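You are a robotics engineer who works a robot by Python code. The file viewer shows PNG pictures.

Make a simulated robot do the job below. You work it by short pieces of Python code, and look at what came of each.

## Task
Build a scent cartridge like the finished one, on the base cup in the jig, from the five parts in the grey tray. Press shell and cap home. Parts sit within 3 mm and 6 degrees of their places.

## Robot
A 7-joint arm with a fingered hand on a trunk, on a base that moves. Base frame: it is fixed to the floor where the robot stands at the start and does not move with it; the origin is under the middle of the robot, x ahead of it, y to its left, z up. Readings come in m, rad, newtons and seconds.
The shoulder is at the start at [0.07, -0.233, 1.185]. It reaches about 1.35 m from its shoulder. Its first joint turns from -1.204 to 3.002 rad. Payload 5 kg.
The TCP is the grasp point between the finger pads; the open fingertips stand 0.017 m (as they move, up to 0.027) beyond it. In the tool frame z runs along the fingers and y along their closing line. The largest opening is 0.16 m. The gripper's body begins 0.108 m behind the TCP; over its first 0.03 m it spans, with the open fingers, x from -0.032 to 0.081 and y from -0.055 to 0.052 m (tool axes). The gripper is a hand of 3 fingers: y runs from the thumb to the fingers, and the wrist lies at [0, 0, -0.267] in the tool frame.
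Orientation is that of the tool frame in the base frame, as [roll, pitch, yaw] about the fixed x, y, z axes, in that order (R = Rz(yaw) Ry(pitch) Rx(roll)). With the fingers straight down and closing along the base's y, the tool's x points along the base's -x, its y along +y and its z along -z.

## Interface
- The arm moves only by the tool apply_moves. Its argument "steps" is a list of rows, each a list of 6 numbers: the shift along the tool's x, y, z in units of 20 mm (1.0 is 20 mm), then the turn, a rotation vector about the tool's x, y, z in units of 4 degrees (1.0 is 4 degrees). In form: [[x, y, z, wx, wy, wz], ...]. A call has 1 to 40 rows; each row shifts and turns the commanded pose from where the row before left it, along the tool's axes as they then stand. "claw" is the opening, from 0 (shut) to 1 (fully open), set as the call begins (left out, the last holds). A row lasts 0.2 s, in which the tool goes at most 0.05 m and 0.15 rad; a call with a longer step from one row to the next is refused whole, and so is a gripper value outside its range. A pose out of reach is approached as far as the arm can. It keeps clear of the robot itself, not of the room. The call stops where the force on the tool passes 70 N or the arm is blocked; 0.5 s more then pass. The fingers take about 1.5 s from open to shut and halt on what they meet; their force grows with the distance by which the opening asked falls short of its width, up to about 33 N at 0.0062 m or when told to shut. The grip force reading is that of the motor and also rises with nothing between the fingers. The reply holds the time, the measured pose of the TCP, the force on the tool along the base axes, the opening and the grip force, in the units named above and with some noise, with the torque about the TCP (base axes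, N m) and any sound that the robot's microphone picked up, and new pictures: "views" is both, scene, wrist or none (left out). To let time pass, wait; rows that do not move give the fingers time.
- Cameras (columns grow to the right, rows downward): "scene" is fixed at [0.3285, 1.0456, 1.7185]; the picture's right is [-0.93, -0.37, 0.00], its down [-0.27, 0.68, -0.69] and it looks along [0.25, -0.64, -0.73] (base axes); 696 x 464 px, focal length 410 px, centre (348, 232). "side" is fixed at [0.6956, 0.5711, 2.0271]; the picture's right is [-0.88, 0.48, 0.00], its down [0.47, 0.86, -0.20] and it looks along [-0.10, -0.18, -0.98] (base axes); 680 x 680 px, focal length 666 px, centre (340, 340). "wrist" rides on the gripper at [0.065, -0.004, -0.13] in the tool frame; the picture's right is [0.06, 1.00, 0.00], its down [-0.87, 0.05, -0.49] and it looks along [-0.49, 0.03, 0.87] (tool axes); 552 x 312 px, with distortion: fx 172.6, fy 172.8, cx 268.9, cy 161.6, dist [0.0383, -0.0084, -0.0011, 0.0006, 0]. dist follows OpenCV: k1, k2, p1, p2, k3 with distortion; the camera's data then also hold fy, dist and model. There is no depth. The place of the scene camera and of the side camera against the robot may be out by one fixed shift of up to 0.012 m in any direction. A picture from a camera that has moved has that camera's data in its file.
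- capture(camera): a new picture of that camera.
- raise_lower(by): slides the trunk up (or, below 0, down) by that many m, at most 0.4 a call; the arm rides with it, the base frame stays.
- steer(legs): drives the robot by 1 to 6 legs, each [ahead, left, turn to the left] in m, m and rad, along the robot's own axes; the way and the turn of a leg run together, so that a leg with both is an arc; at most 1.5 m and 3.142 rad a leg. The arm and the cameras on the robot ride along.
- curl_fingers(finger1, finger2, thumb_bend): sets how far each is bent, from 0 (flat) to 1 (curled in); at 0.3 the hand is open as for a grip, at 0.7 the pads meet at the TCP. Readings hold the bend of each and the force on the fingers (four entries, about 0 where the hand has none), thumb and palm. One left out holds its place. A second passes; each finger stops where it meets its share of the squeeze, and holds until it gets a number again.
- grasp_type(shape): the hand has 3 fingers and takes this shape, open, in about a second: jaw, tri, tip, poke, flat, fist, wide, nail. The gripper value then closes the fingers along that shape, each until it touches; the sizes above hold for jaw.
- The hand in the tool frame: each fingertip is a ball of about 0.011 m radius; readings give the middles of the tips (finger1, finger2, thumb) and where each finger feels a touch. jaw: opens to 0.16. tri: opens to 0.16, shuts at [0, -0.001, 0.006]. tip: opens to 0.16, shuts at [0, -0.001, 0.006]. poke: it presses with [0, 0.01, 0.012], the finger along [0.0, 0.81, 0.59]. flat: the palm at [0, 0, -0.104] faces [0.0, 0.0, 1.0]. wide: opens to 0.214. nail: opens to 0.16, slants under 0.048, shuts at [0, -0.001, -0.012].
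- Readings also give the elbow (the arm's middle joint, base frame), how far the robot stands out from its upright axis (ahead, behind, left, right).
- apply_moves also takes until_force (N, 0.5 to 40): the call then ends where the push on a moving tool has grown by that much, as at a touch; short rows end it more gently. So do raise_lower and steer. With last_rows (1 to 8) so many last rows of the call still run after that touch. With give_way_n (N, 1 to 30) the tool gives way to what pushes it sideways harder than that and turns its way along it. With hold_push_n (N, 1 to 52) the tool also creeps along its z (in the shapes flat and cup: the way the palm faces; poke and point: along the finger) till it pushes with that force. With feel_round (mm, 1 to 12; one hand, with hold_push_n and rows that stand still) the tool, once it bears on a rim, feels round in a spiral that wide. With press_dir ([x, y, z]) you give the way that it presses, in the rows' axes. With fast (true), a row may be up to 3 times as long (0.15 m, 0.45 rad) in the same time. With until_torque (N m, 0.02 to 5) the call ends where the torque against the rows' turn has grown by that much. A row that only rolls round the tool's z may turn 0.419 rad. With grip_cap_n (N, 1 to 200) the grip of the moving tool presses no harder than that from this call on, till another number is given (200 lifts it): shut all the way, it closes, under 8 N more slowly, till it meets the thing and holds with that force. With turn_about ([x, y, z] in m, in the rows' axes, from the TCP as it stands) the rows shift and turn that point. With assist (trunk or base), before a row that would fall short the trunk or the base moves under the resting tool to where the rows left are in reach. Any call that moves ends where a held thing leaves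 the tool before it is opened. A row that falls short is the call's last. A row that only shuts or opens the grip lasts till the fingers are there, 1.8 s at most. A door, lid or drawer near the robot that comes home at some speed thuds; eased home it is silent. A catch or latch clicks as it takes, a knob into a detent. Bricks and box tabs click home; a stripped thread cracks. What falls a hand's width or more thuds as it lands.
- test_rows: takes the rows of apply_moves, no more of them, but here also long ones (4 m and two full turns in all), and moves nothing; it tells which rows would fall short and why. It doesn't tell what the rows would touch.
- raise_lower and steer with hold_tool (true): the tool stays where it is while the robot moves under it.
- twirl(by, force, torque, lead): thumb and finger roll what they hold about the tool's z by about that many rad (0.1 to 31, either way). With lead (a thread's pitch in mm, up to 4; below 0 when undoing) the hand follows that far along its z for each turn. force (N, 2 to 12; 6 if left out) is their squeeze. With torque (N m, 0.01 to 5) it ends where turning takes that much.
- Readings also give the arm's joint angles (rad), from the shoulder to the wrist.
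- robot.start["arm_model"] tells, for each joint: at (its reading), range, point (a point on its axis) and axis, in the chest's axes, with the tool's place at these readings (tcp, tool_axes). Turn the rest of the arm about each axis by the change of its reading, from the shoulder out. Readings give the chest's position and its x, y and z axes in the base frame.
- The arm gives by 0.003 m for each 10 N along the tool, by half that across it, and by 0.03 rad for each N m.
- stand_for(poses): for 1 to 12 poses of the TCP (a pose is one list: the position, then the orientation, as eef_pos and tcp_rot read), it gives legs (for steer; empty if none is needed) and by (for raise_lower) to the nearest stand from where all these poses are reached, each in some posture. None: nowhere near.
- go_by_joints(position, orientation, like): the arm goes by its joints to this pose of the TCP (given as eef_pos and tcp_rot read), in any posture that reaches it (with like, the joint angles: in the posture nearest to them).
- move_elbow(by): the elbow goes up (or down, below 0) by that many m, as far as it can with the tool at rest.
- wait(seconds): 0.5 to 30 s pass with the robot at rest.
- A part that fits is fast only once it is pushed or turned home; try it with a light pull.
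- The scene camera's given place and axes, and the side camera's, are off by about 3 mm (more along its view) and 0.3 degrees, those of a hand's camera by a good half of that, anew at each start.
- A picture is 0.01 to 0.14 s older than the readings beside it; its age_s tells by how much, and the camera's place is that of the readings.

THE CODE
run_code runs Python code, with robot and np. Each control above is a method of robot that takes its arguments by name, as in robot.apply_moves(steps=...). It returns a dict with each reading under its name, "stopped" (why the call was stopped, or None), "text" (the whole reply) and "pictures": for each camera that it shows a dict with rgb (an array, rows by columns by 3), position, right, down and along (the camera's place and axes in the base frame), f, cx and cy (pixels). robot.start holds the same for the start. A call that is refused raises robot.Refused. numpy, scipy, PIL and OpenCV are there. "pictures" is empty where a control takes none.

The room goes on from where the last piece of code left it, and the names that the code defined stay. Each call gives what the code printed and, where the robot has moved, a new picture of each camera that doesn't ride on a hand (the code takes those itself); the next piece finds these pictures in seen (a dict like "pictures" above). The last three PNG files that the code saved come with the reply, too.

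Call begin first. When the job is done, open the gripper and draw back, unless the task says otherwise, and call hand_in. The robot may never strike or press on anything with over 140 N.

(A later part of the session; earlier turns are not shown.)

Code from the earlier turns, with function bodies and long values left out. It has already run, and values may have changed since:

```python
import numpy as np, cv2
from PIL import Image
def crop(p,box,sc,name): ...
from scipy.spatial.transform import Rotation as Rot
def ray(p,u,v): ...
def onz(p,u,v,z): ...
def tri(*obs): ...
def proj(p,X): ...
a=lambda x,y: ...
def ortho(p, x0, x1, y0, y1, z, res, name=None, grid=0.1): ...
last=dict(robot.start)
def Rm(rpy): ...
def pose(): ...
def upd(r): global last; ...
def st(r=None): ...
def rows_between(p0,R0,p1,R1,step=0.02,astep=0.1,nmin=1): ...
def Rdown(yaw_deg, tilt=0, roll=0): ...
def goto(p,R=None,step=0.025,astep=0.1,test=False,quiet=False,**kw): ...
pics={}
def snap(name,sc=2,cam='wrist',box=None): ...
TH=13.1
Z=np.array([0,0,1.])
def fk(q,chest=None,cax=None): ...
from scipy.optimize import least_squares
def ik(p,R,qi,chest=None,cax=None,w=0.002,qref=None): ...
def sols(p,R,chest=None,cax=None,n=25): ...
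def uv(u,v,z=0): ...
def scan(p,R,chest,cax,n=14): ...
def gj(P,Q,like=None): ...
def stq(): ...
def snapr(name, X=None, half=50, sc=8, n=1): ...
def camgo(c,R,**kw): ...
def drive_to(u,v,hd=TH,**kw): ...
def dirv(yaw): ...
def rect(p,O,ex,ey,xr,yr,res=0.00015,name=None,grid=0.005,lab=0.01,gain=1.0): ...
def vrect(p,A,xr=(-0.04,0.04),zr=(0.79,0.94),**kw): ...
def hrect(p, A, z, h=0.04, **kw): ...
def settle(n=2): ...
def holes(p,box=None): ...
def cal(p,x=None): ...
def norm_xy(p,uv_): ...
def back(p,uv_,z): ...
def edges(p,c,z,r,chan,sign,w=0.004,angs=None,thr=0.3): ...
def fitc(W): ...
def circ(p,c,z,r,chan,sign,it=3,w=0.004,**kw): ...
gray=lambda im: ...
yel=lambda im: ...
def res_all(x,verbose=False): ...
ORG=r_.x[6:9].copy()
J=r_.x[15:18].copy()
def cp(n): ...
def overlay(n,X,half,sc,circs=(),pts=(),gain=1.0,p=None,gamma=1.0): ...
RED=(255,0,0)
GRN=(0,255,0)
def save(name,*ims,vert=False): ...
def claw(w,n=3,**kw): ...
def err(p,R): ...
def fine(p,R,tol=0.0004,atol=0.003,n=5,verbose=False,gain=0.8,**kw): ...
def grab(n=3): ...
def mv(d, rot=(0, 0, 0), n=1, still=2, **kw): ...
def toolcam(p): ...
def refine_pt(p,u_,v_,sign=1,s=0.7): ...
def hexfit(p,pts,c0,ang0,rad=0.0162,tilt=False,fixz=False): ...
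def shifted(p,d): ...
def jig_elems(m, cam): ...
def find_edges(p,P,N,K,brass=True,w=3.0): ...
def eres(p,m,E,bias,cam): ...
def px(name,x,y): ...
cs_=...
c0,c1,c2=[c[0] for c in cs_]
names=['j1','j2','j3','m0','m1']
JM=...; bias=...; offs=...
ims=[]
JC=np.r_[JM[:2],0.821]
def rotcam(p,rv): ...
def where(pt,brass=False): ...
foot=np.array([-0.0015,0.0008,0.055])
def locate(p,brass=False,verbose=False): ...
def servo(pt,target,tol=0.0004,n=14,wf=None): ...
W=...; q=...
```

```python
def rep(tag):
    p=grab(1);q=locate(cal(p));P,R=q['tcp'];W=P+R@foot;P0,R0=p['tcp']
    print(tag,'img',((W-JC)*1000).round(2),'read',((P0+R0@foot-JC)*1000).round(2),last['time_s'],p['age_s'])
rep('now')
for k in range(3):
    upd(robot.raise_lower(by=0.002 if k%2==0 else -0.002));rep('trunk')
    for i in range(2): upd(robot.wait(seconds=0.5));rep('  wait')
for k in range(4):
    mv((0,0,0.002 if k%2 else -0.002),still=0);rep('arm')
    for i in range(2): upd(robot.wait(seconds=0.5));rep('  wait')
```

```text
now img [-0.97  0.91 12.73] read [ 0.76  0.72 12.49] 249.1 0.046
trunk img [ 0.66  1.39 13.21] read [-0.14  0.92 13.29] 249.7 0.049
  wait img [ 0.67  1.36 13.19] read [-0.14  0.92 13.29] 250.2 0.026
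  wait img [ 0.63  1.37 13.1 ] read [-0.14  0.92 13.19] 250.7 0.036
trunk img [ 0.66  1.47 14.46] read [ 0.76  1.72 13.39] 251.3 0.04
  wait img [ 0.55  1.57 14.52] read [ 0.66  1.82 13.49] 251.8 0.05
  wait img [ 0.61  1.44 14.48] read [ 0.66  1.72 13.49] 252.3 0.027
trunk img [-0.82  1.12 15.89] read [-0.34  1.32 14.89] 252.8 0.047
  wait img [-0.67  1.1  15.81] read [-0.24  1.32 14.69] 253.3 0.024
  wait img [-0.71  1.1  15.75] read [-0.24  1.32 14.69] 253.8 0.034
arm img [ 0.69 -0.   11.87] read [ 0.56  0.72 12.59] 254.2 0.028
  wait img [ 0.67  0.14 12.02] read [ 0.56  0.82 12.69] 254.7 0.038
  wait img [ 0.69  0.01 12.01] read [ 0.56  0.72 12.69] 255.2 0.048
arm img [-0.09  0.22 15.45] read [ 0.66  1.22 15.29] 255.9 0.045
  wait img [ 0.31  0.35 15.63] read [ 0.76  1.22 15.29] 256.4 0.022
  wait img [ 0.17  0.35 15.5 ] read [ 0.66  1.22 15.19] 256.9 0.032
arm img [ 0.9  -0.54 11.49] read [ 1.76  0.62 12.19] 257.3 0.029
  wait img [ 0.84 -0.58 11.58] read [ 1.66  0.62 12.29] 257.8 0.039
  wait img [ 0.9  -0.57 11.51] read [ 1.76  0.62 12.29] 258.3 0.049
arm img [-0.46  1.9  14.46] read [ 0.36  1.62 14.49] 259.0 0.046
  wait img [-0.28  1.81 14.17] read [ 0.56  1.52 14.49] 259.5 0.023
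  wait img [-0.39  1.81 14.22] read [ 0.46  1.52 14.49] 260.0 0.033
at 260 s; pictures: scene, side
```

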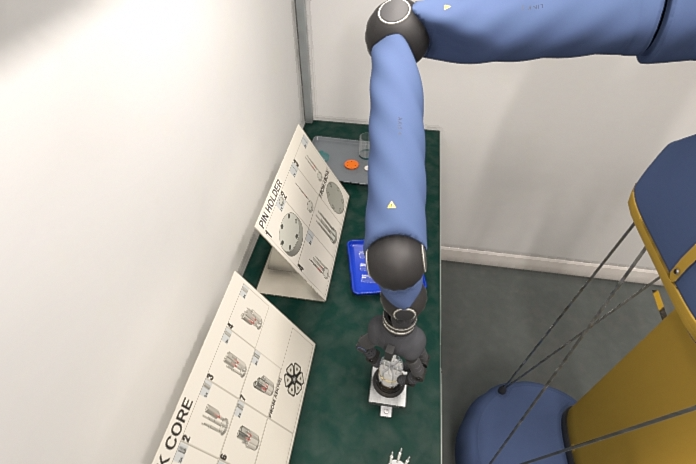

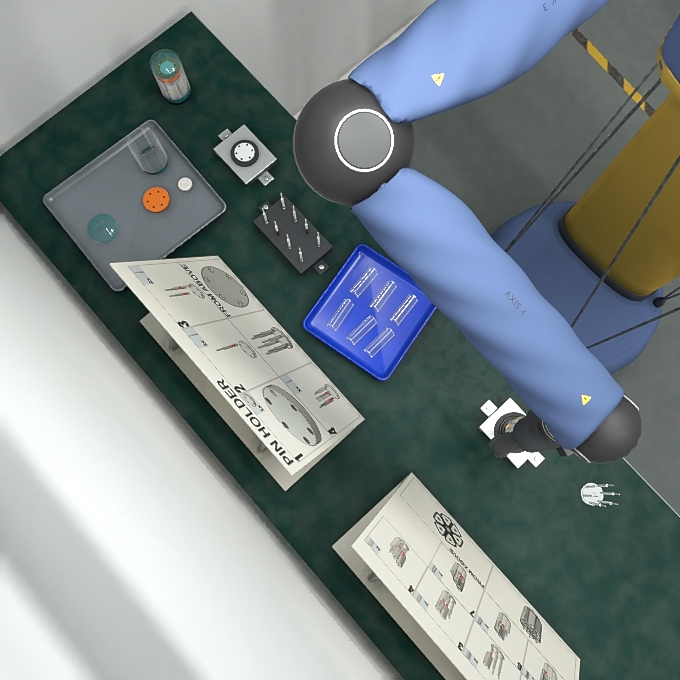

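```python
mv((-0.0003,-0.0007,0))
W,q=servo(foot,JC,tol=0.0005)
r=upd(robot.apply_moves(steps=[[0]*6]*10,hold_push_n=3));print(r['text'])
rep('after')
W,q=where(foot)
save('a',overlay('_',JC,70,7,p=q))
```

```text
at [0.3781 0.6565 0.8361] err [0.63 2.35] n 66 0.09
  at [0.3786 0.6607 0.8367] err [ 0.21 -1.89] n 69 0.13
  at [0.3785 0.6606 0.8367] err [ 0.24 -1.8 ] n 69 0.13
  at [0.3786 0.6596 0.838 ] err [ 0.2  -0.84] n 67 0.14
  at [0.3805 0.6593 0.8366] err [-1.7  -0.45] n 64 0.07
  at [0.3805 0.6593 0.8366] err [-1.69 -0.49] n 65 0.07
  at [0.3776 0.6575 0.8361] err [1.2  1.26] n 65 0.09
  at [0.3783 0.6586 0.8361] err [0.51 0.25] n 66 0.1
  at [0.3784 0.6596 0.8351] err [ 0.4  -0.84] n 65 0.1
  at [0.3778 0.6585 0.8362] err [0.96 0.31] n 67 0.15
  at [0.3781 0.6588 0.8362] err [0.7  0.03] n 65 0.11
  at [0.3778 0.6588 0.8356] err [ 0.95 -0.02] n 67 0.12
  at [0.3787 0.6602 0.8349] err [ 0.02 -1.42] n 65 0.09
  at [0.3797 0.6592 0.8364] err [-0.92 -0.41] n 65 0.11
time_s: 272.5
eef_pos: [0.3804, 0.658, 0.882]
tcp_rot: [-3.138, -0.009, -1.597]
force: [-0.6, -0.2, -0.3]
mean force: [0.23, 0.14, -0.45]
ft_torque: [-0.01, 0.04, -0.02]
width: 0.0393
finger_force: 11.7
shape: jaw
bend: [0.61, 0.6, 0.6]
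finger forces: [5.2, 5.9, 0.0, 0.1, 10.5, 0.0]
fingertips: [[0.0155, 0.0277, 0.0064], [-0.0149, 0.0301, 0.0063], [0.0004, -0.0326, 0.0051]]
touch: [[0.0115, 0.0213, 0.0061], [-0.0108, 0.0231, 0.0069], [-0.0001, -0.0228, 0.0046]]
joint angles: [1.452, 0.155, -2.007, 1.822, -1.168, -0.229, 0.347]
elbow: [0.513, 0.2993, 1.4178]
joints allow a turn about the tool's z of: [2.618, -3.491]
trunk travel left (down, up): [-0.893, 0.047]
robot x, y, heading: [-0.16, 0.426, 0.243]
stands out: [0.709, 0.28, 0.28, 0.371]
chest position: [-0.1512, 0.4268, 1.5006]
chest axes: [[0.9707, 0.2404, -0.0048], [-0.2404, 0.9707, 0.0017], [0.0051, -0.0005, 1.0]]
after img [0.31 0.13 5.7 ] read [1.06 0.22 5.99] 272.5 0.034
at 273 s; pictures: scene, side, a.png
```

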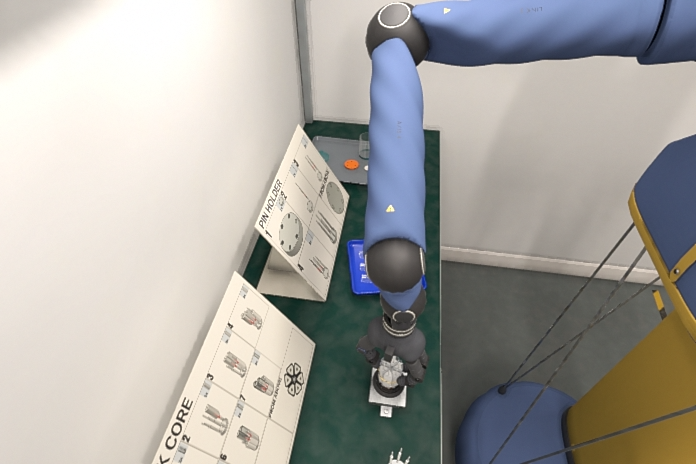

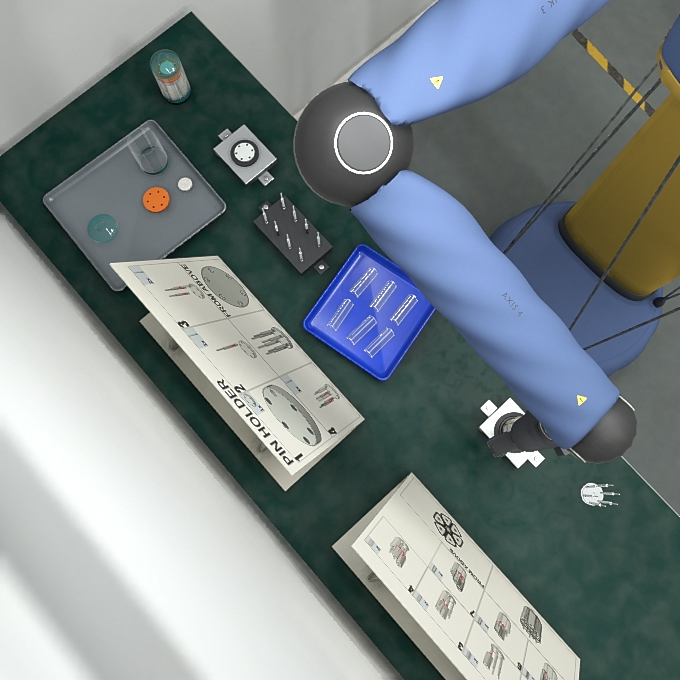

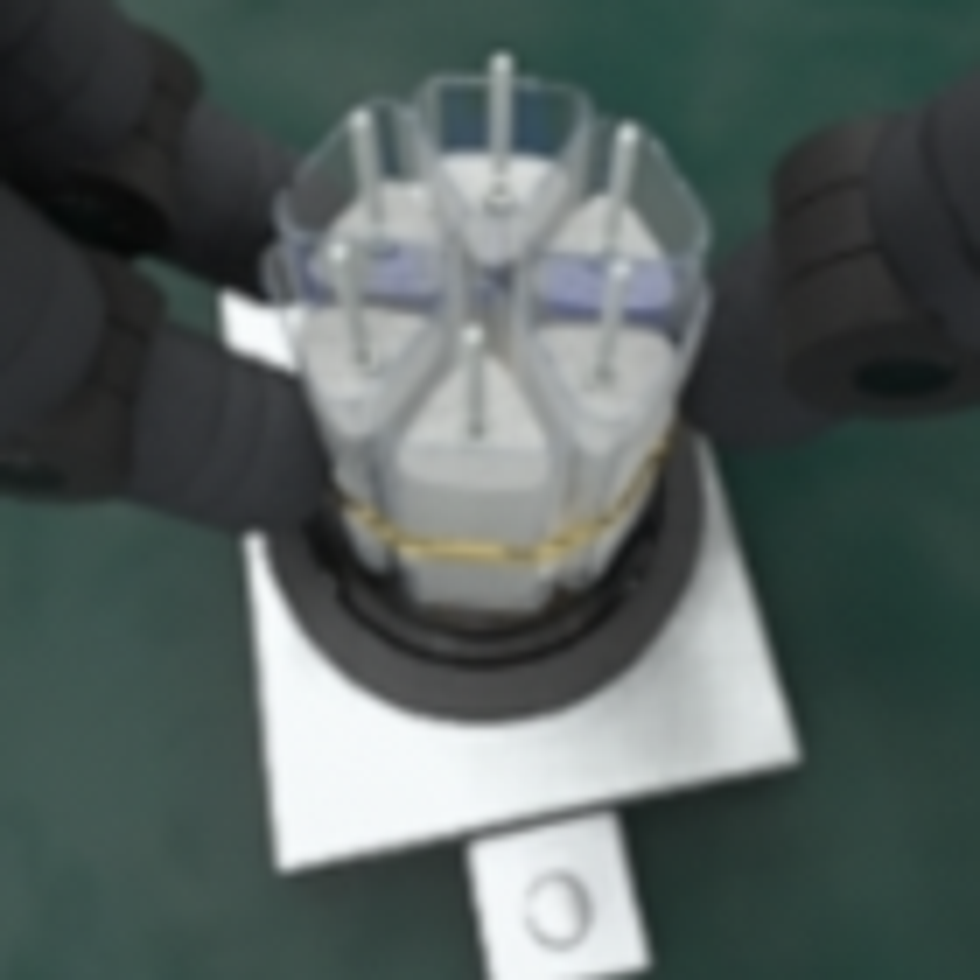

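```python
for i in range(3):
    r=upd(robot.apply_moves(steps=[[0]*6]*8,hold_push_n=3));print(r['mean force'],r['ft_torque'],r['finger forces']);rep('after')
    if r['mean force'][2]>2: break
W,q=where(foot)
save('a',overlay('_',JC,70,7,p=q))
```

```text
[-0.26, 0.02, -0.21] [0.01, 0.02, 0.0] [5.2, 5.9, 0.0, 0.0, 10.7, 0.1]
after img [ 0.86  1.92 -2.39] read [ 1.36  1.52 -1.81] 274.5 0.034
[0.21, -0.46, 2.22] [0.02, 0.03, 0.01] [5.3, 5.8, 0.1, 0.0, 10.7, 0.1]
after img [-0.06 -0.73 -2.62] read [ 0.45  0.03 -2.71] 276.3 0.035
at 276 s; pictures: scene, side, a.png
```

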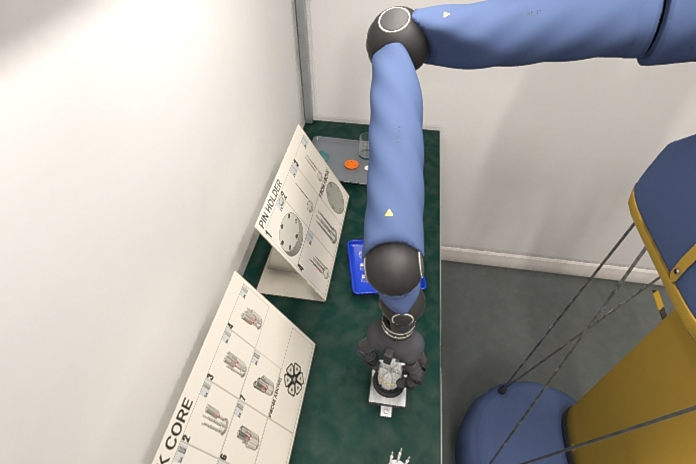

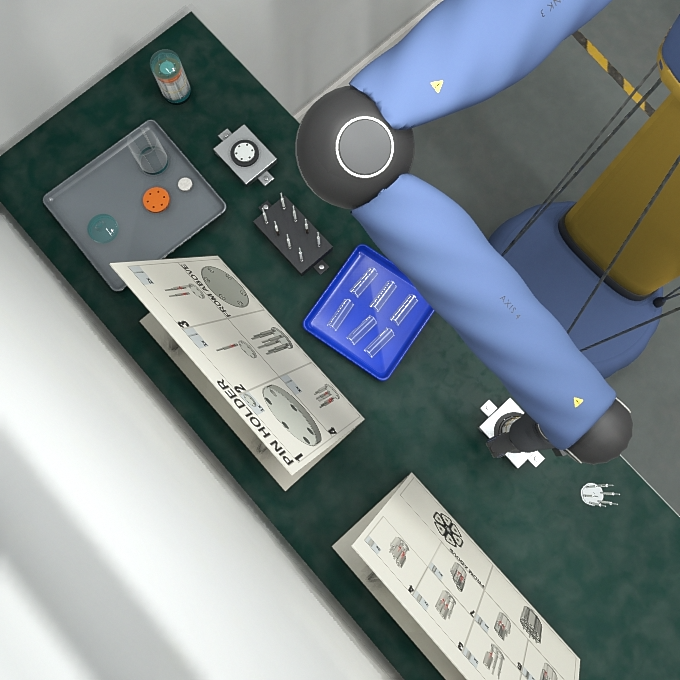

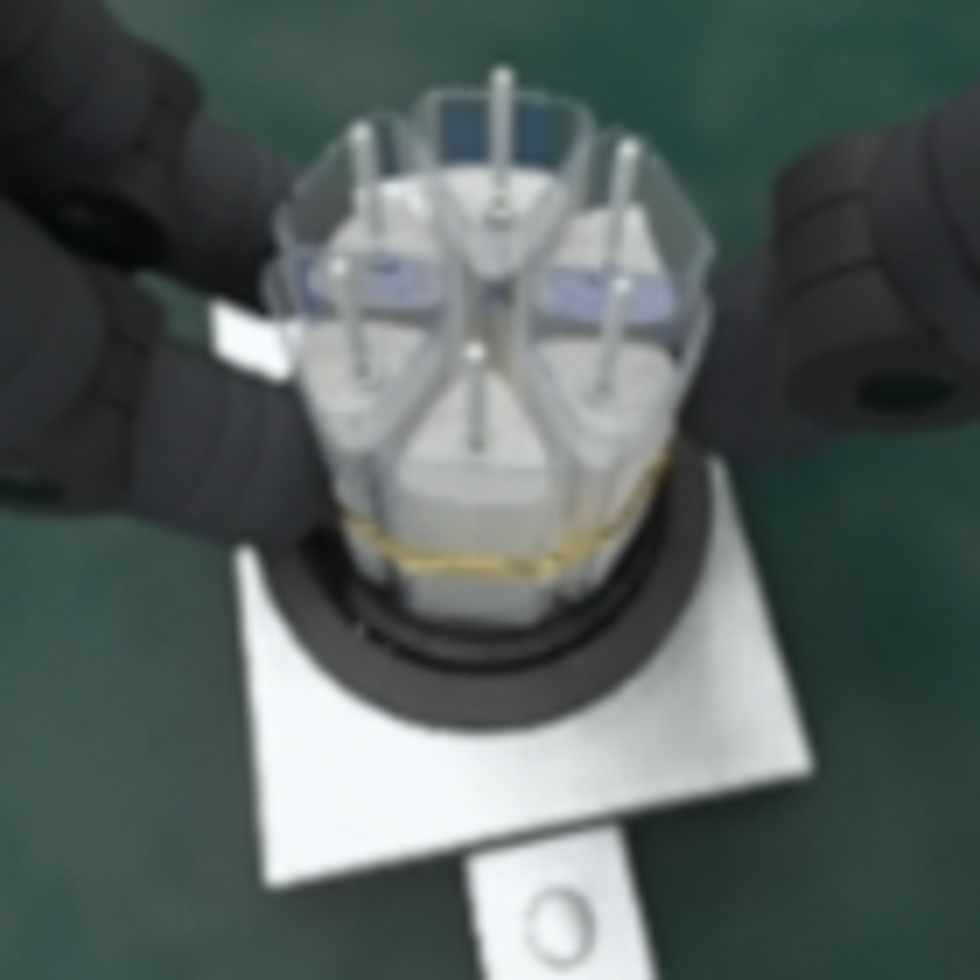

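```python
r=claw(0.45,7);st()
def lsnap(name,X,half=60,sc=8,n=4,brass=False):
    q=locate(cal(grab(n)),brass);L[name]=q
    im=overlay('_',X,half,sc,p=q);u_,v_=proj(q,X)[0];q['box']=(int(u_-half),int(v_-half),int(u_+half),int(v_+half));q['sc']=sc
    Image.fromarray(im).save(name+'.png');print(name,'n',q['n'],round(q['sd'],2),'tcp',q['tcp'][0]);return q
def lpx(name,x,y):
    p=L[name];b=p['box'];sc=p['sc'];return (p,b[2]-x/sc-0.5,b[3]-y/sc-0.5)
L={}
lsnap('p0',JC+Z*0.055,70,7)
mv((0,0,0.06),n=5);st()
lsnap('p1',JC+Z*0.055,70,7)
goto(np.r_[JC[:2],0.935],Rdown(-1.5),astep=0.14);settle()
lsnap('p2',JC+Z*0.055,70,7);
```

```text
t 278.9 pos [0.3806 0.6581 0.8726] rot [-3.138 -0.009 -1.597] F [0.3, -0.5, 0.6] T [0.02, -0.01, 0.01] w 0.0715 ff 0.0 stop None
p0 n 84 0.12 tcp [0.3795 0.6596 0.8728]
t 280.4 pos [0.3803 0.6565 0.9349] rot [-3.138 -0.007 -1.597] F [0.3, -0.8, -0.5] T [0.03, -0.01, 0.01] w 0.0715 ff 0.1 stop None
p1 n 101 0.12 tcp [0.38   0.6556 0.9352]
t 283.3 pos [0.3793 0.6607 0.9323] rot [ 3.14  -0.003  3.111] F [0.2, 0.4, -0.4] T [0.03, 0.06, 0.05] w 0.0715 ff 0.1 stop None
p2 n 82 0.11 tcp [0.3787 0.6612 0.9314]
at 284 s; pictures: scene, side, p0.png, p1.png, p2.png
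```

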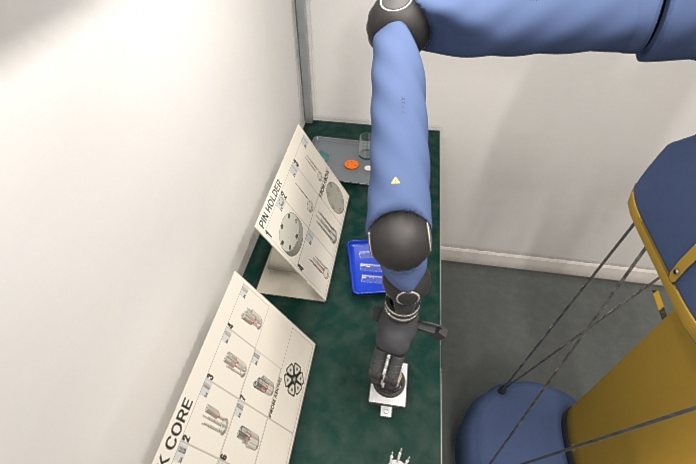

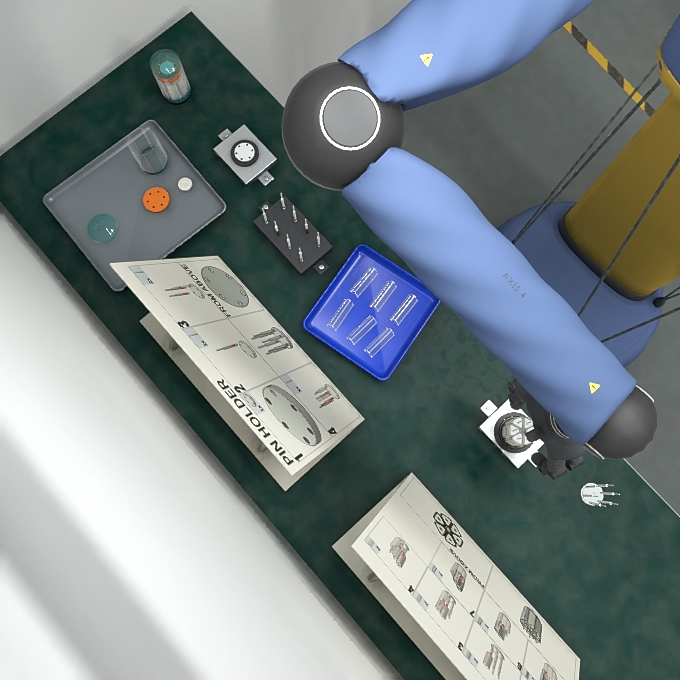

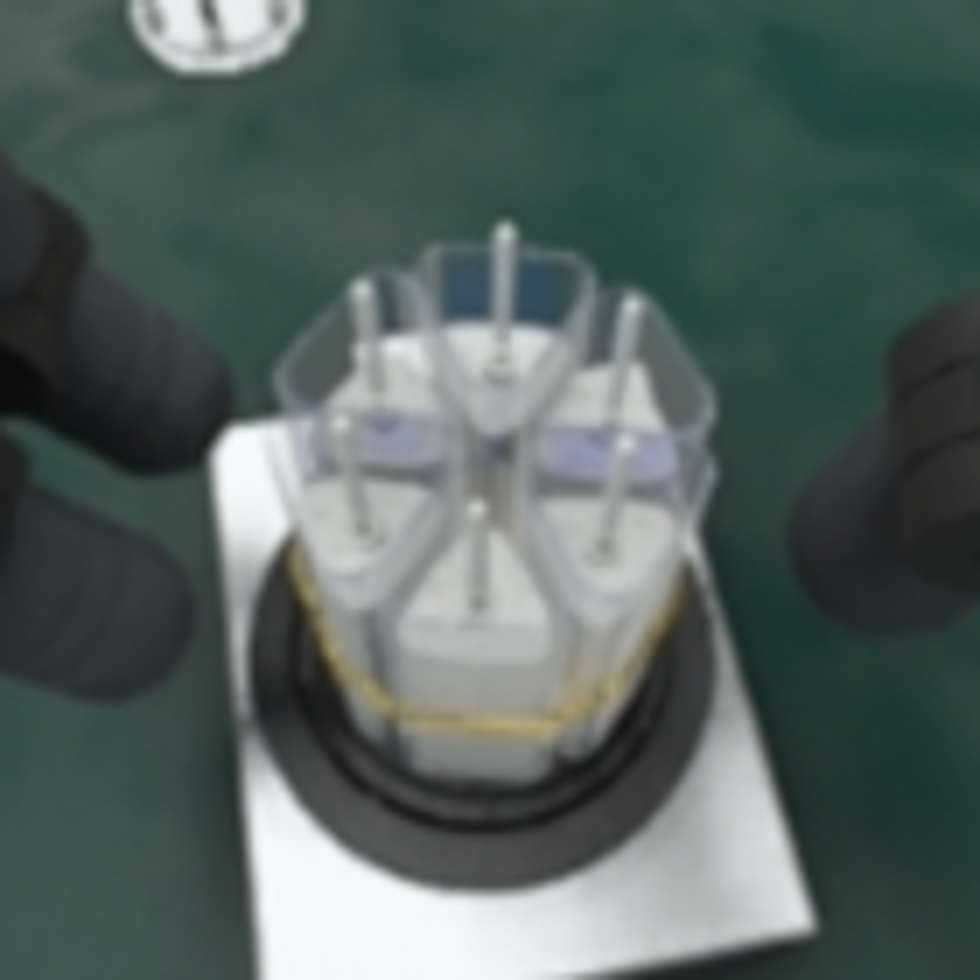

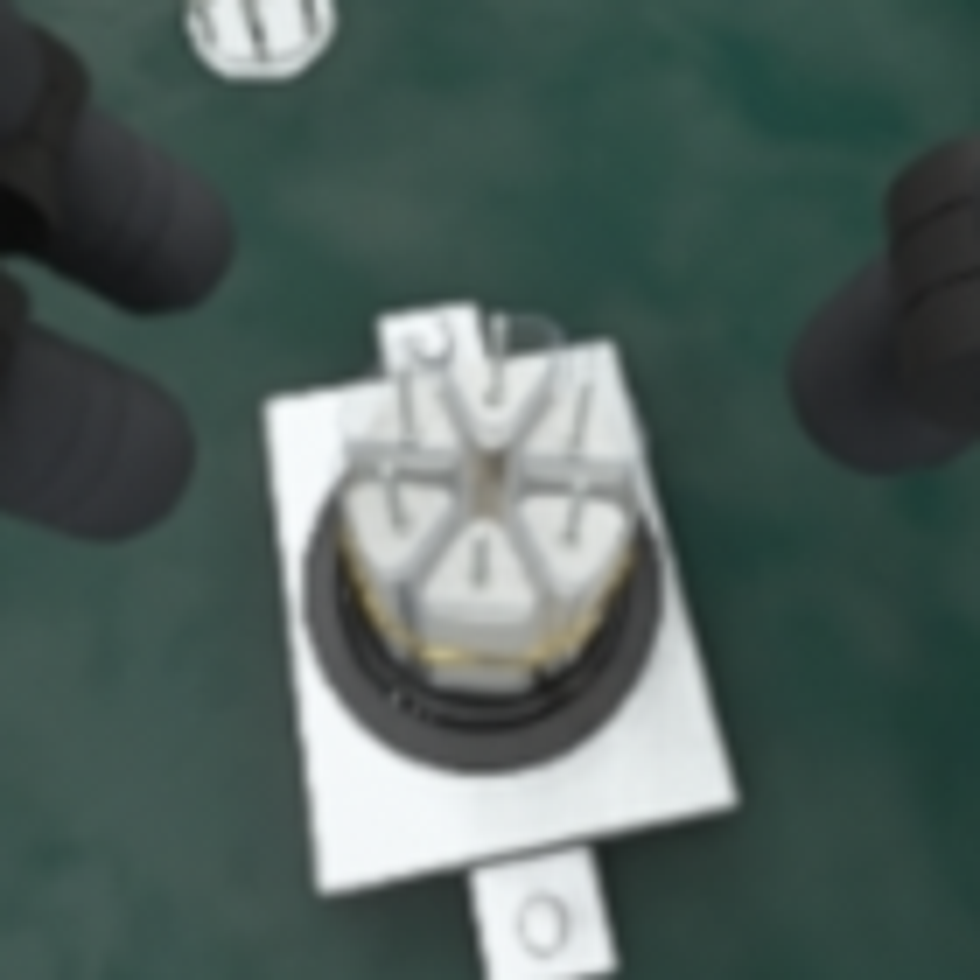

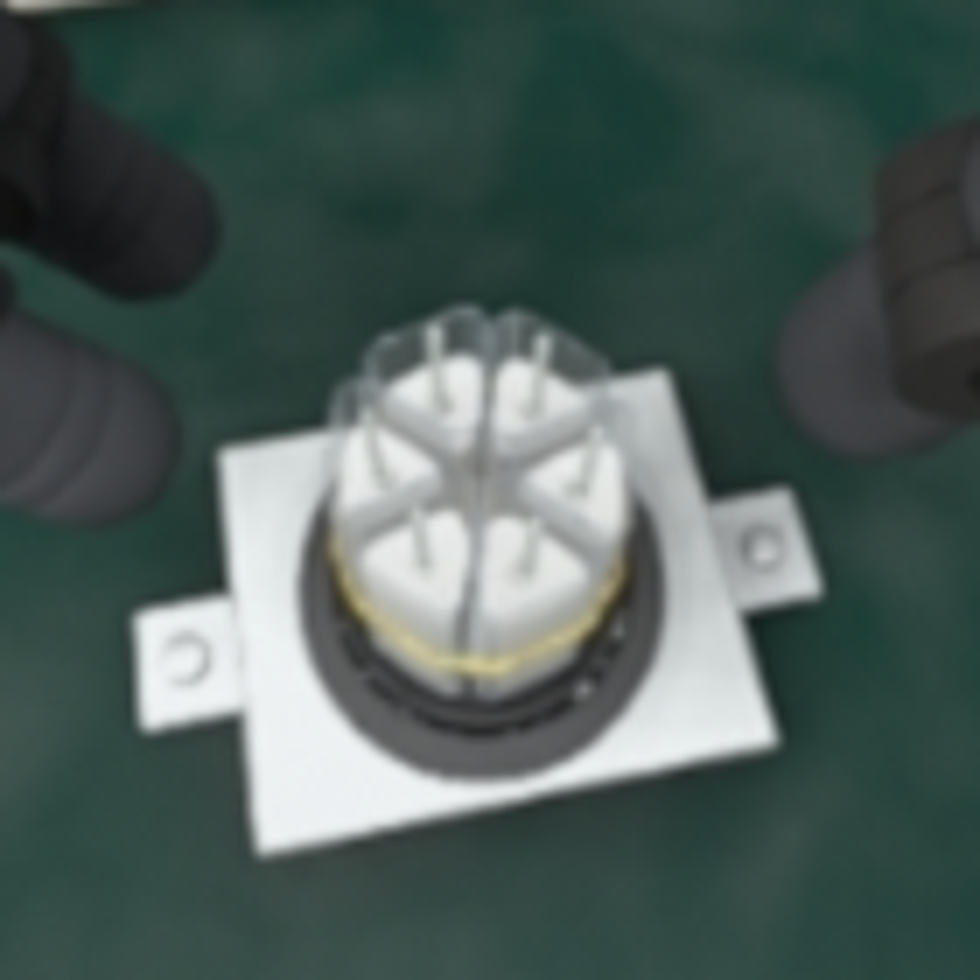

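```python
claw(0.62,3)
goto(np.r_[JC[:2],0.875],Rdown(-1.5),step=0.012,until_force=3);settle()
lsnap('p3',JC+Z*0.06,70,7)
goto(np.r_[JC[:2],0.875],Rdown(74),astep=0.1);settle()
lsnap('p4',JC+Z*0.06,70,7)
goto(np.r_[JC[:2],0.875],Rdown(165),astep=0.1);settle();stq()
lsnap('p5',JC+Z*0.06,70,7)
goto(np.r_[JC[:2],0.915],Rdown(74),astep=0.12);settle()
lsnap('p6',JC+Z*0.06,70,7)
pts=[refine_pt(*lpx('p0',*x)) for x in [(505,230),(632,299),(625,444),(476,510),(343,425),(361,287)]]
x,sd=hexfit(L['p0'],pts,[JC[0],JC[1],0.90],np.radians(29));print(x,sd,np.degrees(x[3]))
PIN=x.copy()
def pinpts(x,rad=0.0162):
    a_=x[3]+np.arange(6)*np.pi/3;return np.c_[x[0]+rad*np.cos(a_),x[1]+rad*np.sin(a_),np.full(6,x[2])]
ims=[overlay('_',PIN[:3]-Z*0.005,42,8,pts=[(pinpts(PIN),RED)],p=L[n]) for n in ['p3','p4','p5','p6']]
save('a',np.hstack(ims[:2]),np.hstack(ims[2:]),vert=True)
```

```text
t 287.7 pos [0.3806 0.6583 0.8744] rot [-3.14   0.006  3.116] F [-0.2, -0.4, 0.6] T [-0.04, -0.02, -0.01] w 0.0965 ff 0.1 stop None
p3 n 75 0.12 tcp [0.3805 0.6583 0.8733]
t 291.4 pos [0.3767 0.6591 0.8751] rot [-3.137 -0.001 -1.848] F [0.1, 0.5, -0.2] T [-0.01, 0.0, -0.02] w 0.0965 ff 0.0 stop None
p4 n 86 0.11 tcp [0.3777 0.6603 0.8748]
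t 295.6 pos [0.3788 0.6597 0.874 ] rot [-3.14   0.008 -0.258] F [0.7, 0.1, -0.4] T [-0.05, 0.0, 0.03] w 0.0965 ff 0.0 stop None
   q [ 1.644  0.063 -2.222  1.869 -0.927 -0.11  -0.892] elb [0.58 0.22 1.49] chest [-0.05  0.45  1.48]
p5 n 63 0.12 tcp [0.3798 0.6603 0.8722]
t 299.3 pos [0.3796 0.656  0.917 ] rot [ 3.14  -0.003 -1.85 ] F [-0.2, -0.1, 0.1] T [-0.03, -0.02, 0.01] w 0.0965 ff 0.0 stop None
p6 n 94 0.12 tcp [0.3784 0.6555 0.9157]
[0.3796 0.6591 0.9006 0.4811 0.     0.     0.0162] 0.21640338173088178 27.564328087180325
at 300 s; pictures: scene, side, p5.png, p6.png, a.png
```

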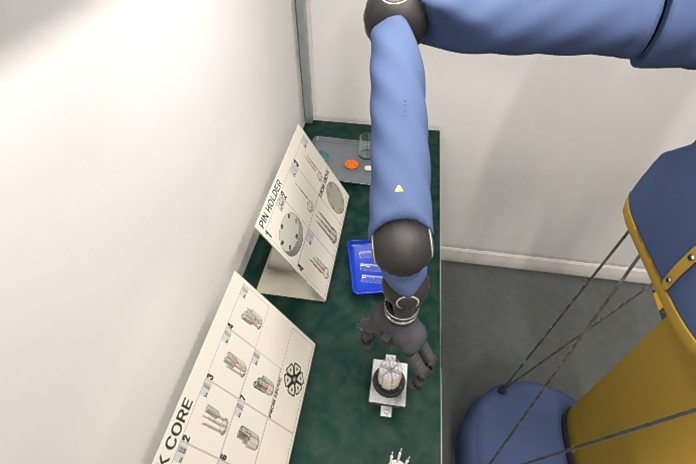

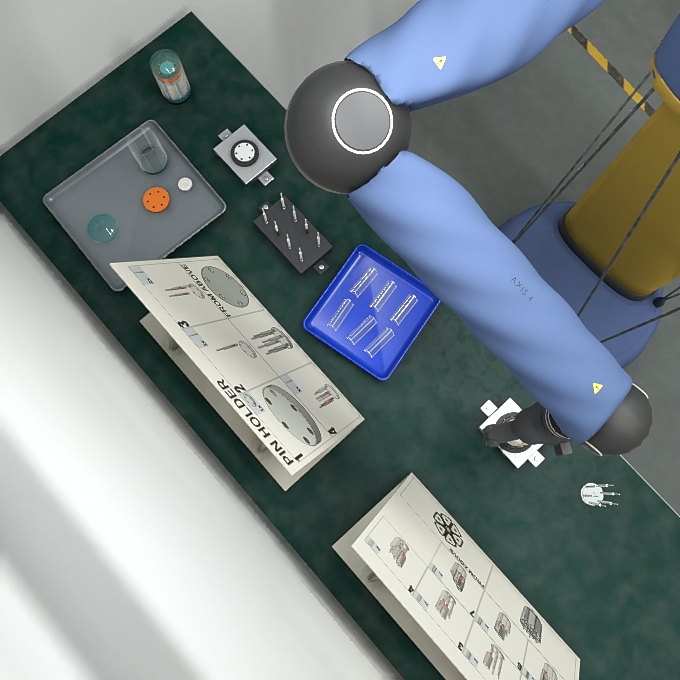

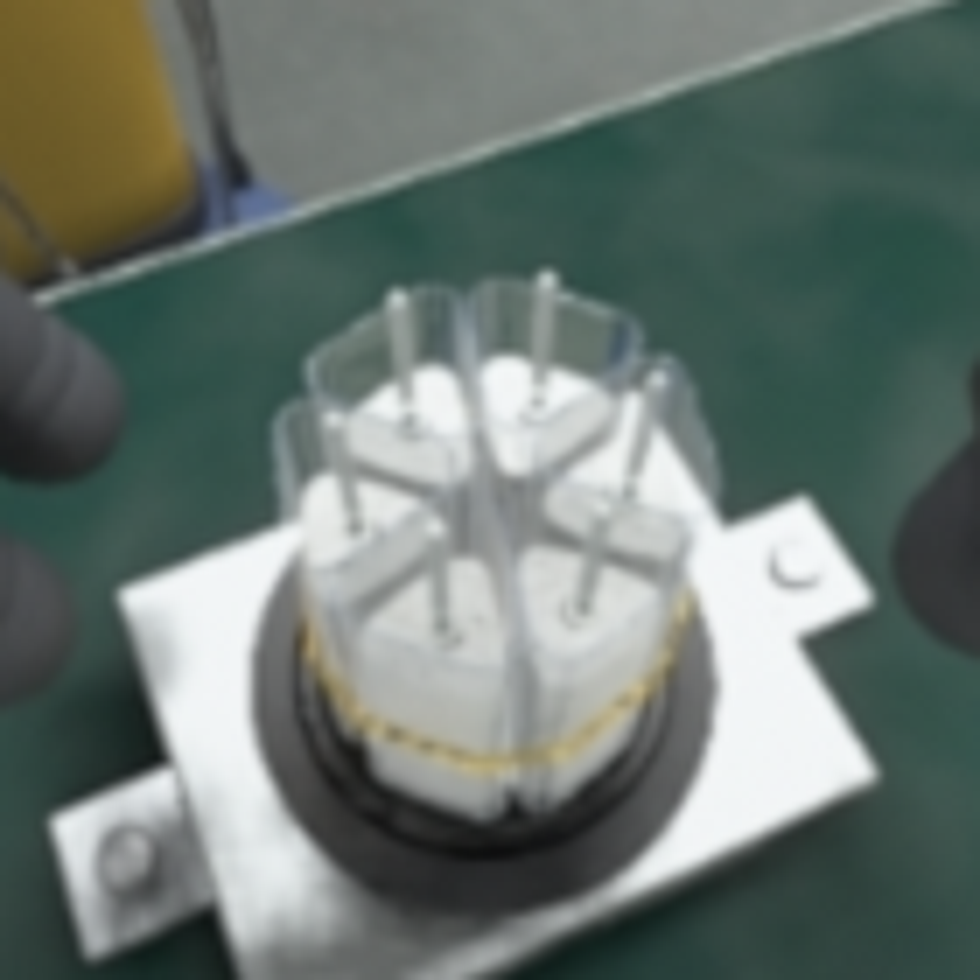

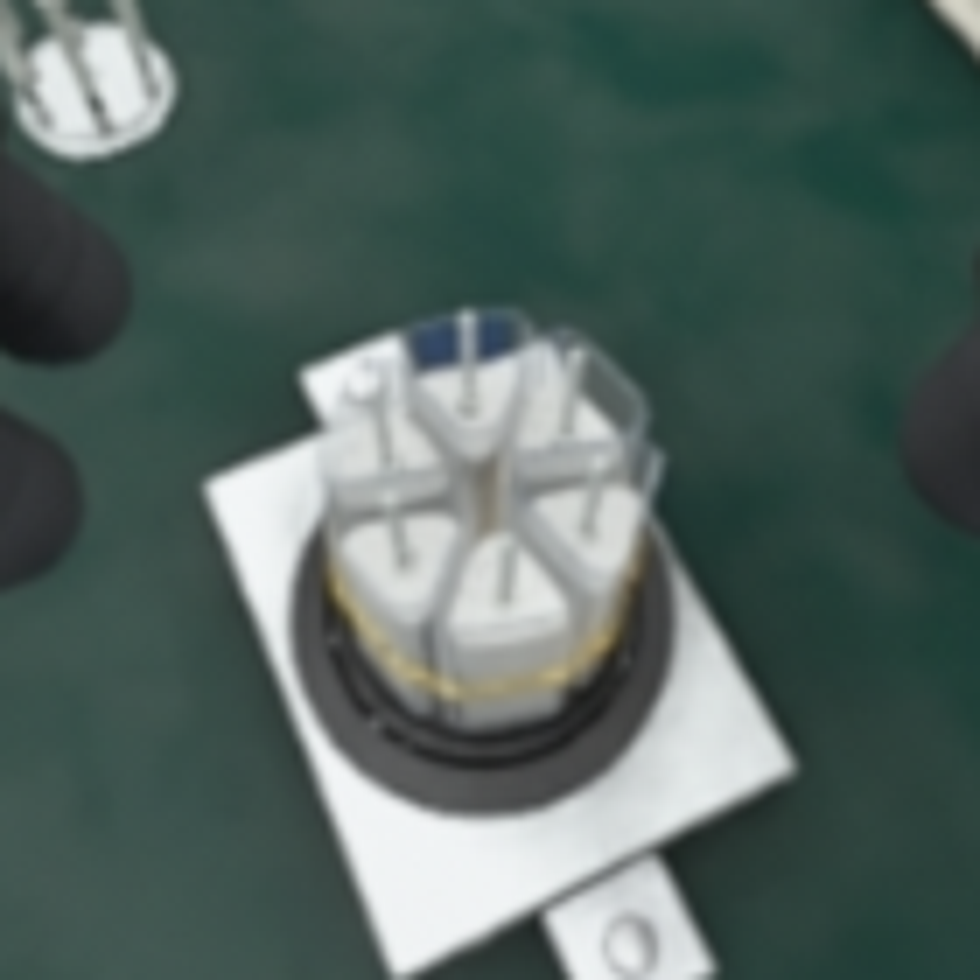

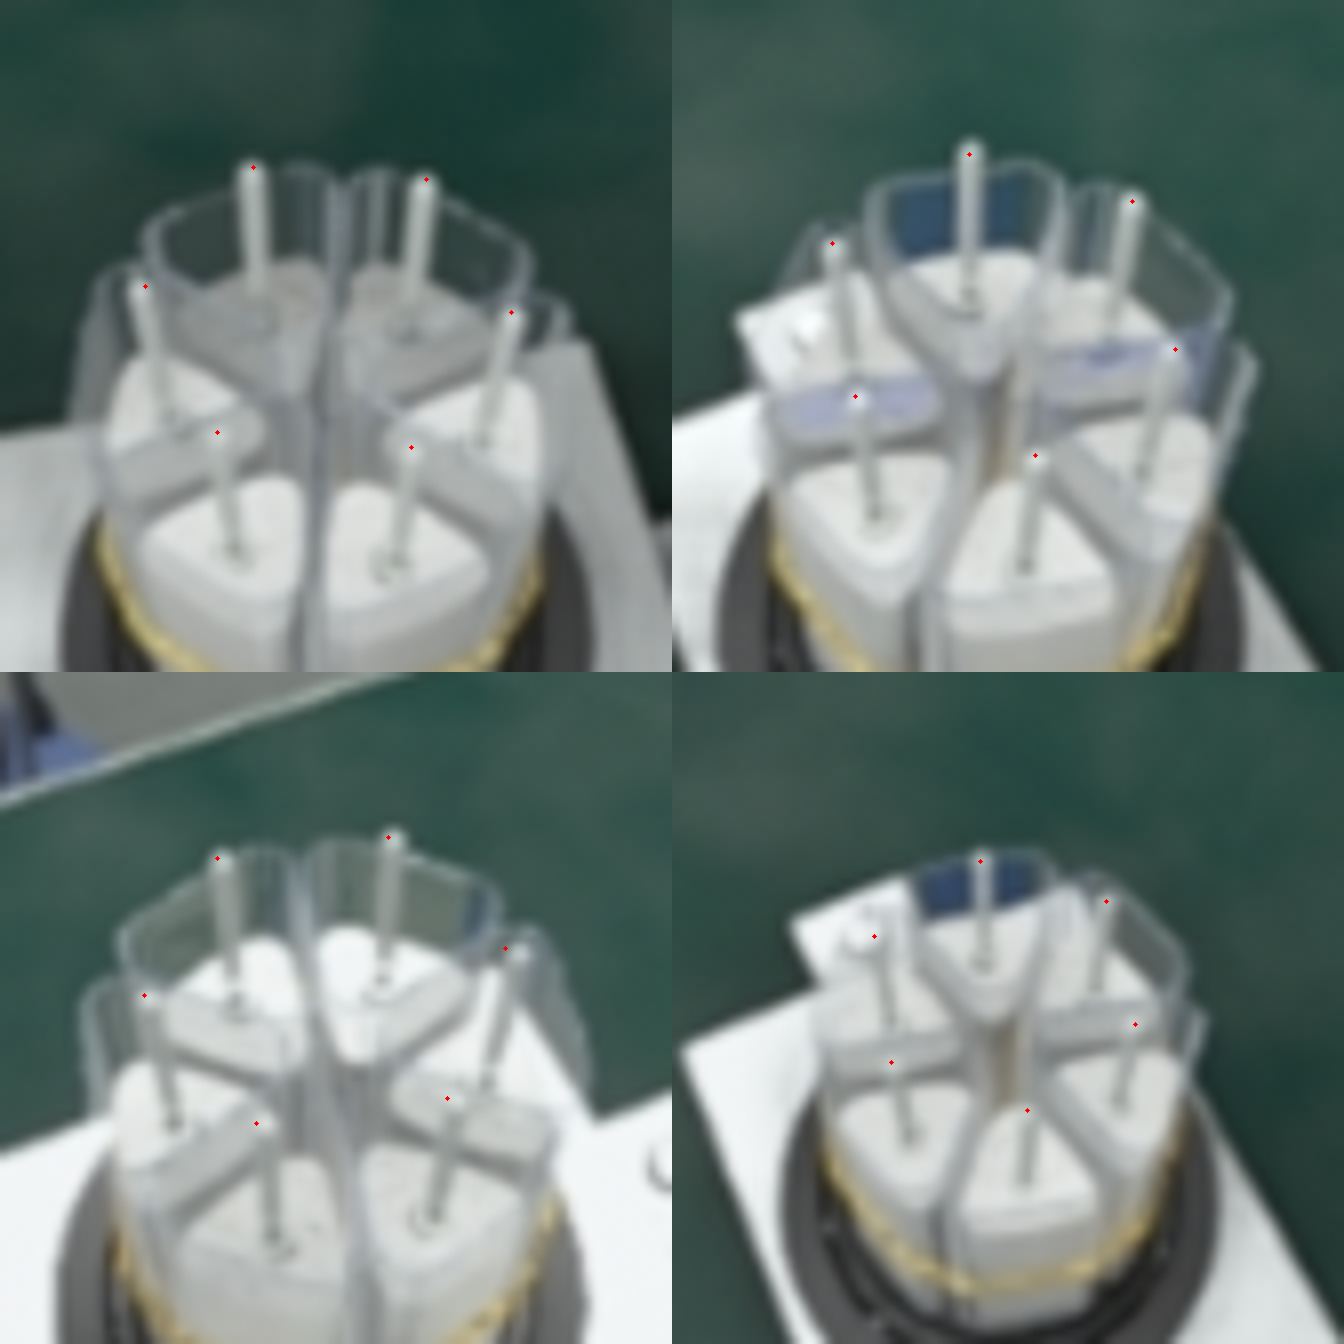

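```python
ob={}
for n in ['p0','p3','p4','p5','p6']:
    q=proj(L[n],pinpts(PIN));ob[n]=np.array([refine_pt(L[n],*x) for x in q])
    x,sd=hexfit(L[n],ob[n],PIN[:3],PIN[3],fixz=True);print(n,((x[:2]-JC[:2])*1000).round(2),np.degrees(x[3]).round(2),(x[6]*1000).round(2),round(sd,2))
r_=least_squares(lambda x:np.concatenate([(proj(L[n],pinpts(x,x[4]))-ob[n]).ravel() for n in ob]),np.r_[PIN[:4],0.0162],loss='soft_l1',f_scale=0.3,x_scale=[1e-3]*3+[0.02,1e-3])
PIN=r_.x;print(PIN,(PIN[:2]-JC[:2])*1000,np.degrees(PIN[3]))
goto(np.r_[JC[:2],1.02],Rdown(74))
goto(uv(0.56,0.05,1.02),Rdown(60),step=0.04)
Ro=Rdown(33)
goto(uv(0.64,-0.2,1.0),Ro,step=0.04,claw=0.42);stq()
goto(np.r_[ORG[:2],0.97],Ro)
goto(np.r_[ORG[:2],0.905],Ro,step=0.015);settle()
snapr('r0')
def disc_world(p,z):
    h=holes(p);W=back(p,h,z);c=W.mean(0);d=W-c
    return c,np.angle(np.sum(np.exp(6j*np.arctan2(d[:,1],d[:,0]))))/6,np.linalg.norm(d,axis=1).mean(),len(h)
print(disc_world(cp('r0'),0.811))
```

```text
p0 [0.8  0.24] 27.46 16.2 0.22
p3 [0.1  0.35] 27.81 16.14 0.27
p4 [ 0.72 -0.09] 27.87 16.1 0.21
p5 [1.2  0.78] 27.69 16.17 0.26
p6 [0.44 0.19] 26.76 16.43 0.42
[0.3795 0.6594 0.8998 0.4807 0.0163] [0.7586 0.6206] 27.543021798222295
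t 301.2 pos [0.3761 0.6619 1.0201] rot [-3.14   0.002 -1.849] F [0.0, -0.5, 0.3] T [0.0, 0.02, 0.03] w 0.0965 ff 0.1 stop None
t 304.3 pos [0.5359 0.1702 1.0211] rot [ 3.139  0.002 -2.09 ] F [0.4, 0.1, -0.2] T [-0.01, -0.01, -0.02] w 0.0966 ff 0.0 stop None
t 306.3 pos [ 0.6636 -0.0459  0.9971] rot [-3.138 -0.005 -2.57 ] F [0.4, 0.2, 0.1] T [-0.04, 0.0, -0.01] w 0.0673 ff 0.1 stop None
   q [ 1.693  1.213 -2.066  1.587 -1.192  0.028  0.042] elb [ 0.25 -0.29  1.52] chest [-0.05  0.44  1.51]
t 307.7 pos [ 0.7515 -0.0627  0.9714] rot [ 3.141  0.005 -2.57 ] F [-1.2, 0.2, 0.1] T [-0.01, -0.04, -0.01] w 0.0673 ff 0.1 stop None
t 309.7 pos [ 0.7522 -0.062   0.907 ] rot [ 3.14   0.002 -2.563] F [0.3, 0.1, 0.2] T [-0.02, 0.01, -0.01] w 0.0673 ff 0.1 stop None
(array([ 0.7506, -0.0619,  0.811 ]), np.float64(-0.20754716834836448), np.float64(0.016198833872520968), 6)
at 310 s; pictures: scene, side, r0.png
```

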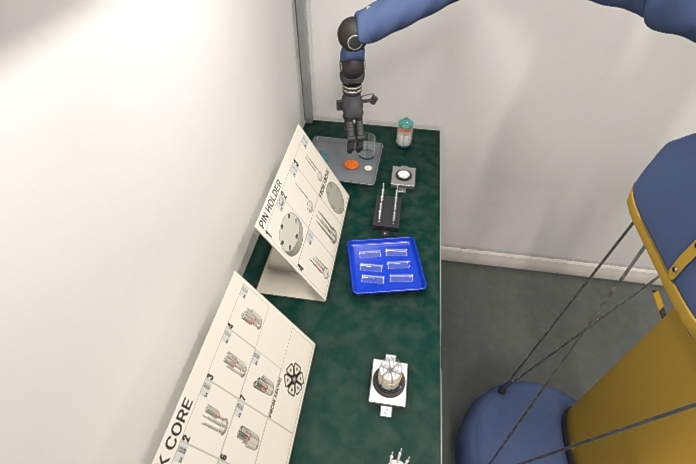

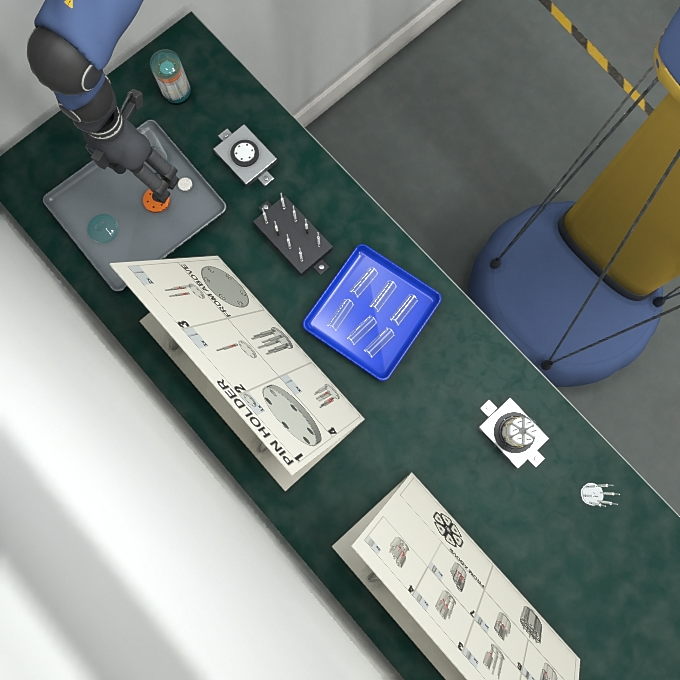

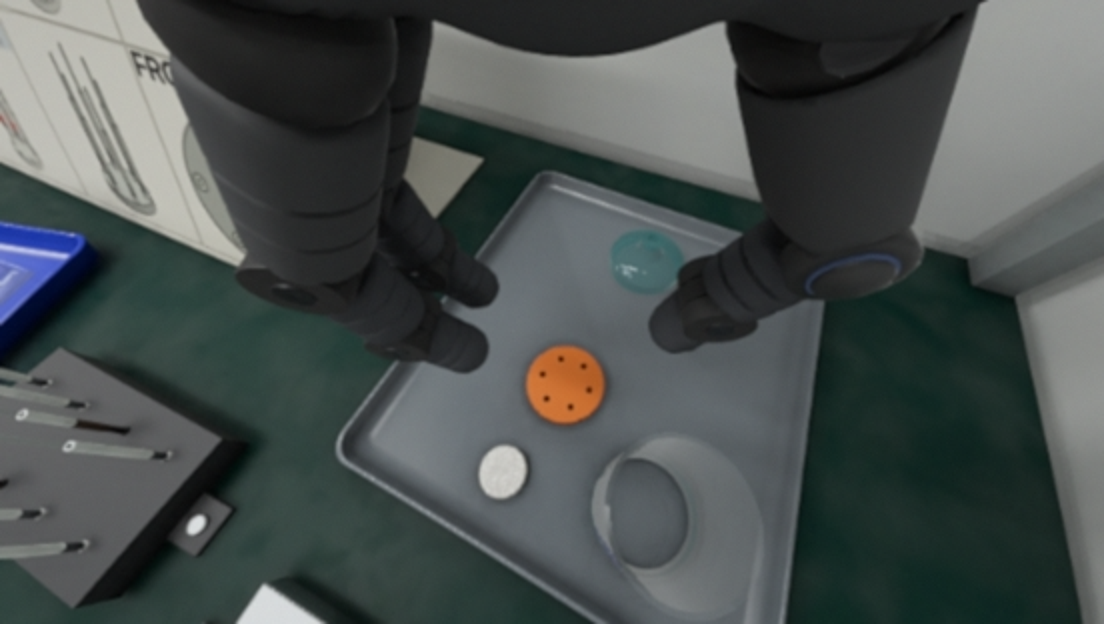

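```python
def disc_tool(p=None,tilt=False,c0=(0,0,0.011)):
    p=p or grab(4);tc=toolcam(p);h=holes(p)
    W=back(tc,h,c0[2]);d=W-W.mean(0);a0=np.angle(np.sum(np.exp(6j*np.arctan2(d[:,1],d[:,0]))))/6
    x,sd=hexfit(tc,h,np.r_[W.mean(0)[:2],c0[2]],a0,tilt=tilt);return x,sd,len(h)
goto(np.r_[ORG[:2],0.835]-Ro[:,1]*0.001,Ro,step=0.012,until_force=3);settle()
for i in range(3):
    x,sd,n=disc_tool(c0=(0,0,0.024));print(x,sd,n)
    e=np.array([x[0],x[1]-0.001,0])
    if np.linalg.norm(e)<0.0012:break
    mv(Ro@e*0.8)
snapr('r1')
for i in range(4):
    r=upd(robot.apply_moves(steps=[[0]*6]*8,hold_push_n=2.5));print(r['eef_pos'],r['mean force'],r['ft_torque'],r['finger forces'])
    if r['mean force'][2]>1.5: break
print(disc_tool());print(r['text'])
snapr('r2',ORG,half=70,sc=7,n=3);
```

```text
t 313.6 pos [ 0.7501 -0.0599  0.833 ] rot [ 3.14   0.    -2.563] F [0.3, -0.8, -0.2] T [0.03, 0.0, -0.01] w 0.0673 ff 0.1 stop None
[ 0.0003 -0.0008  0.0223 -0.2628  0.      0.      0.0162] 0.04900158878924621 6
[ 0.0019  0.0007  0.0214 -0.2632  0.      0.      0.0162] 0.04237942901968839 6
[-0.0002  0.0011  0.0222 -0.2604  0.      0.      0.0162] 0.05161069316440556 6
[0.7501, -0.0631, 0.8263] [-0.01, 0.08, 0.03] [0.01, 0.01, 0.04] [0.0, 0.1, 0.1, 0.0, 0.1, 0.0]
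[0.7497, -0.0642, 0.822] [-0.17, 0.16, 0.85] [0.09, 0.07, -0.02] [1.5, 1.2, 0.0, 0.1, 0.0, 0.1]
[0.7499, -0.0645, 0.8222] [0.09, -0.07, 3.22] [0.08, 0.05, -0.02] [2.6, 0.3, 0.0, 0.0, 0.1, 0.0]
(array([-0.001 ,  0.0016,  0.0106, -0.2623,  0.    ,  0.    ,  0.0162]), np.float64(0.059814164773165875), 6)
time_s: 321.0
eef_pos: [0.7499, -0.0645, 0.8222]
tcp_rot: [3.139, -0.004, -2.564]
force: [-0.5, -0.5, 2.7]
mean force: [0.09, -0.07, 3.22]
ft_torque: [0.08, 0.05, -0.02]
width: 0.067
finger_force: 0.1
shape: jaw
bend: [0.53, 0.54, 0.53]
finger forces: [2.6, 0.3, 0.0, 0.0, 0.1, 0.0]
fingertips: [[0.0147, 0.0434, 0.0065], [-0.0147, 0.0431, 0.0062], [0.0, -0.0465, 0.0052]]
touch: [[0.0142, 0.0453, 0.0189], [-0.0179, 0.0437, 0.0196], -]
joint angles: [1.407, 0.974, -2.079, 1.134, -0.939, 0.166, -0.094]
elbow: [0.3981, -0.1324, 1.4296]
joints allow a turn about the tool's z of: [3.316, -3.142]
trunk travel left (down, up): [-0.895, 0.045]
robot x, y, heading: [-0.16, 0.426, 0.243]
stands out: [0.819, 0.28, 0.28, 0.785]
chest position: [-0.1498, 0.4202, 1.5046]
chest axes: [[0.9707, 0.2404, -0.0042], [-0.2404, 0.9707, 0.0058], [0.0054, -0.0046, 1.0]]
at 321 s; pictures: scene, side, r1.png, r2.png
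```

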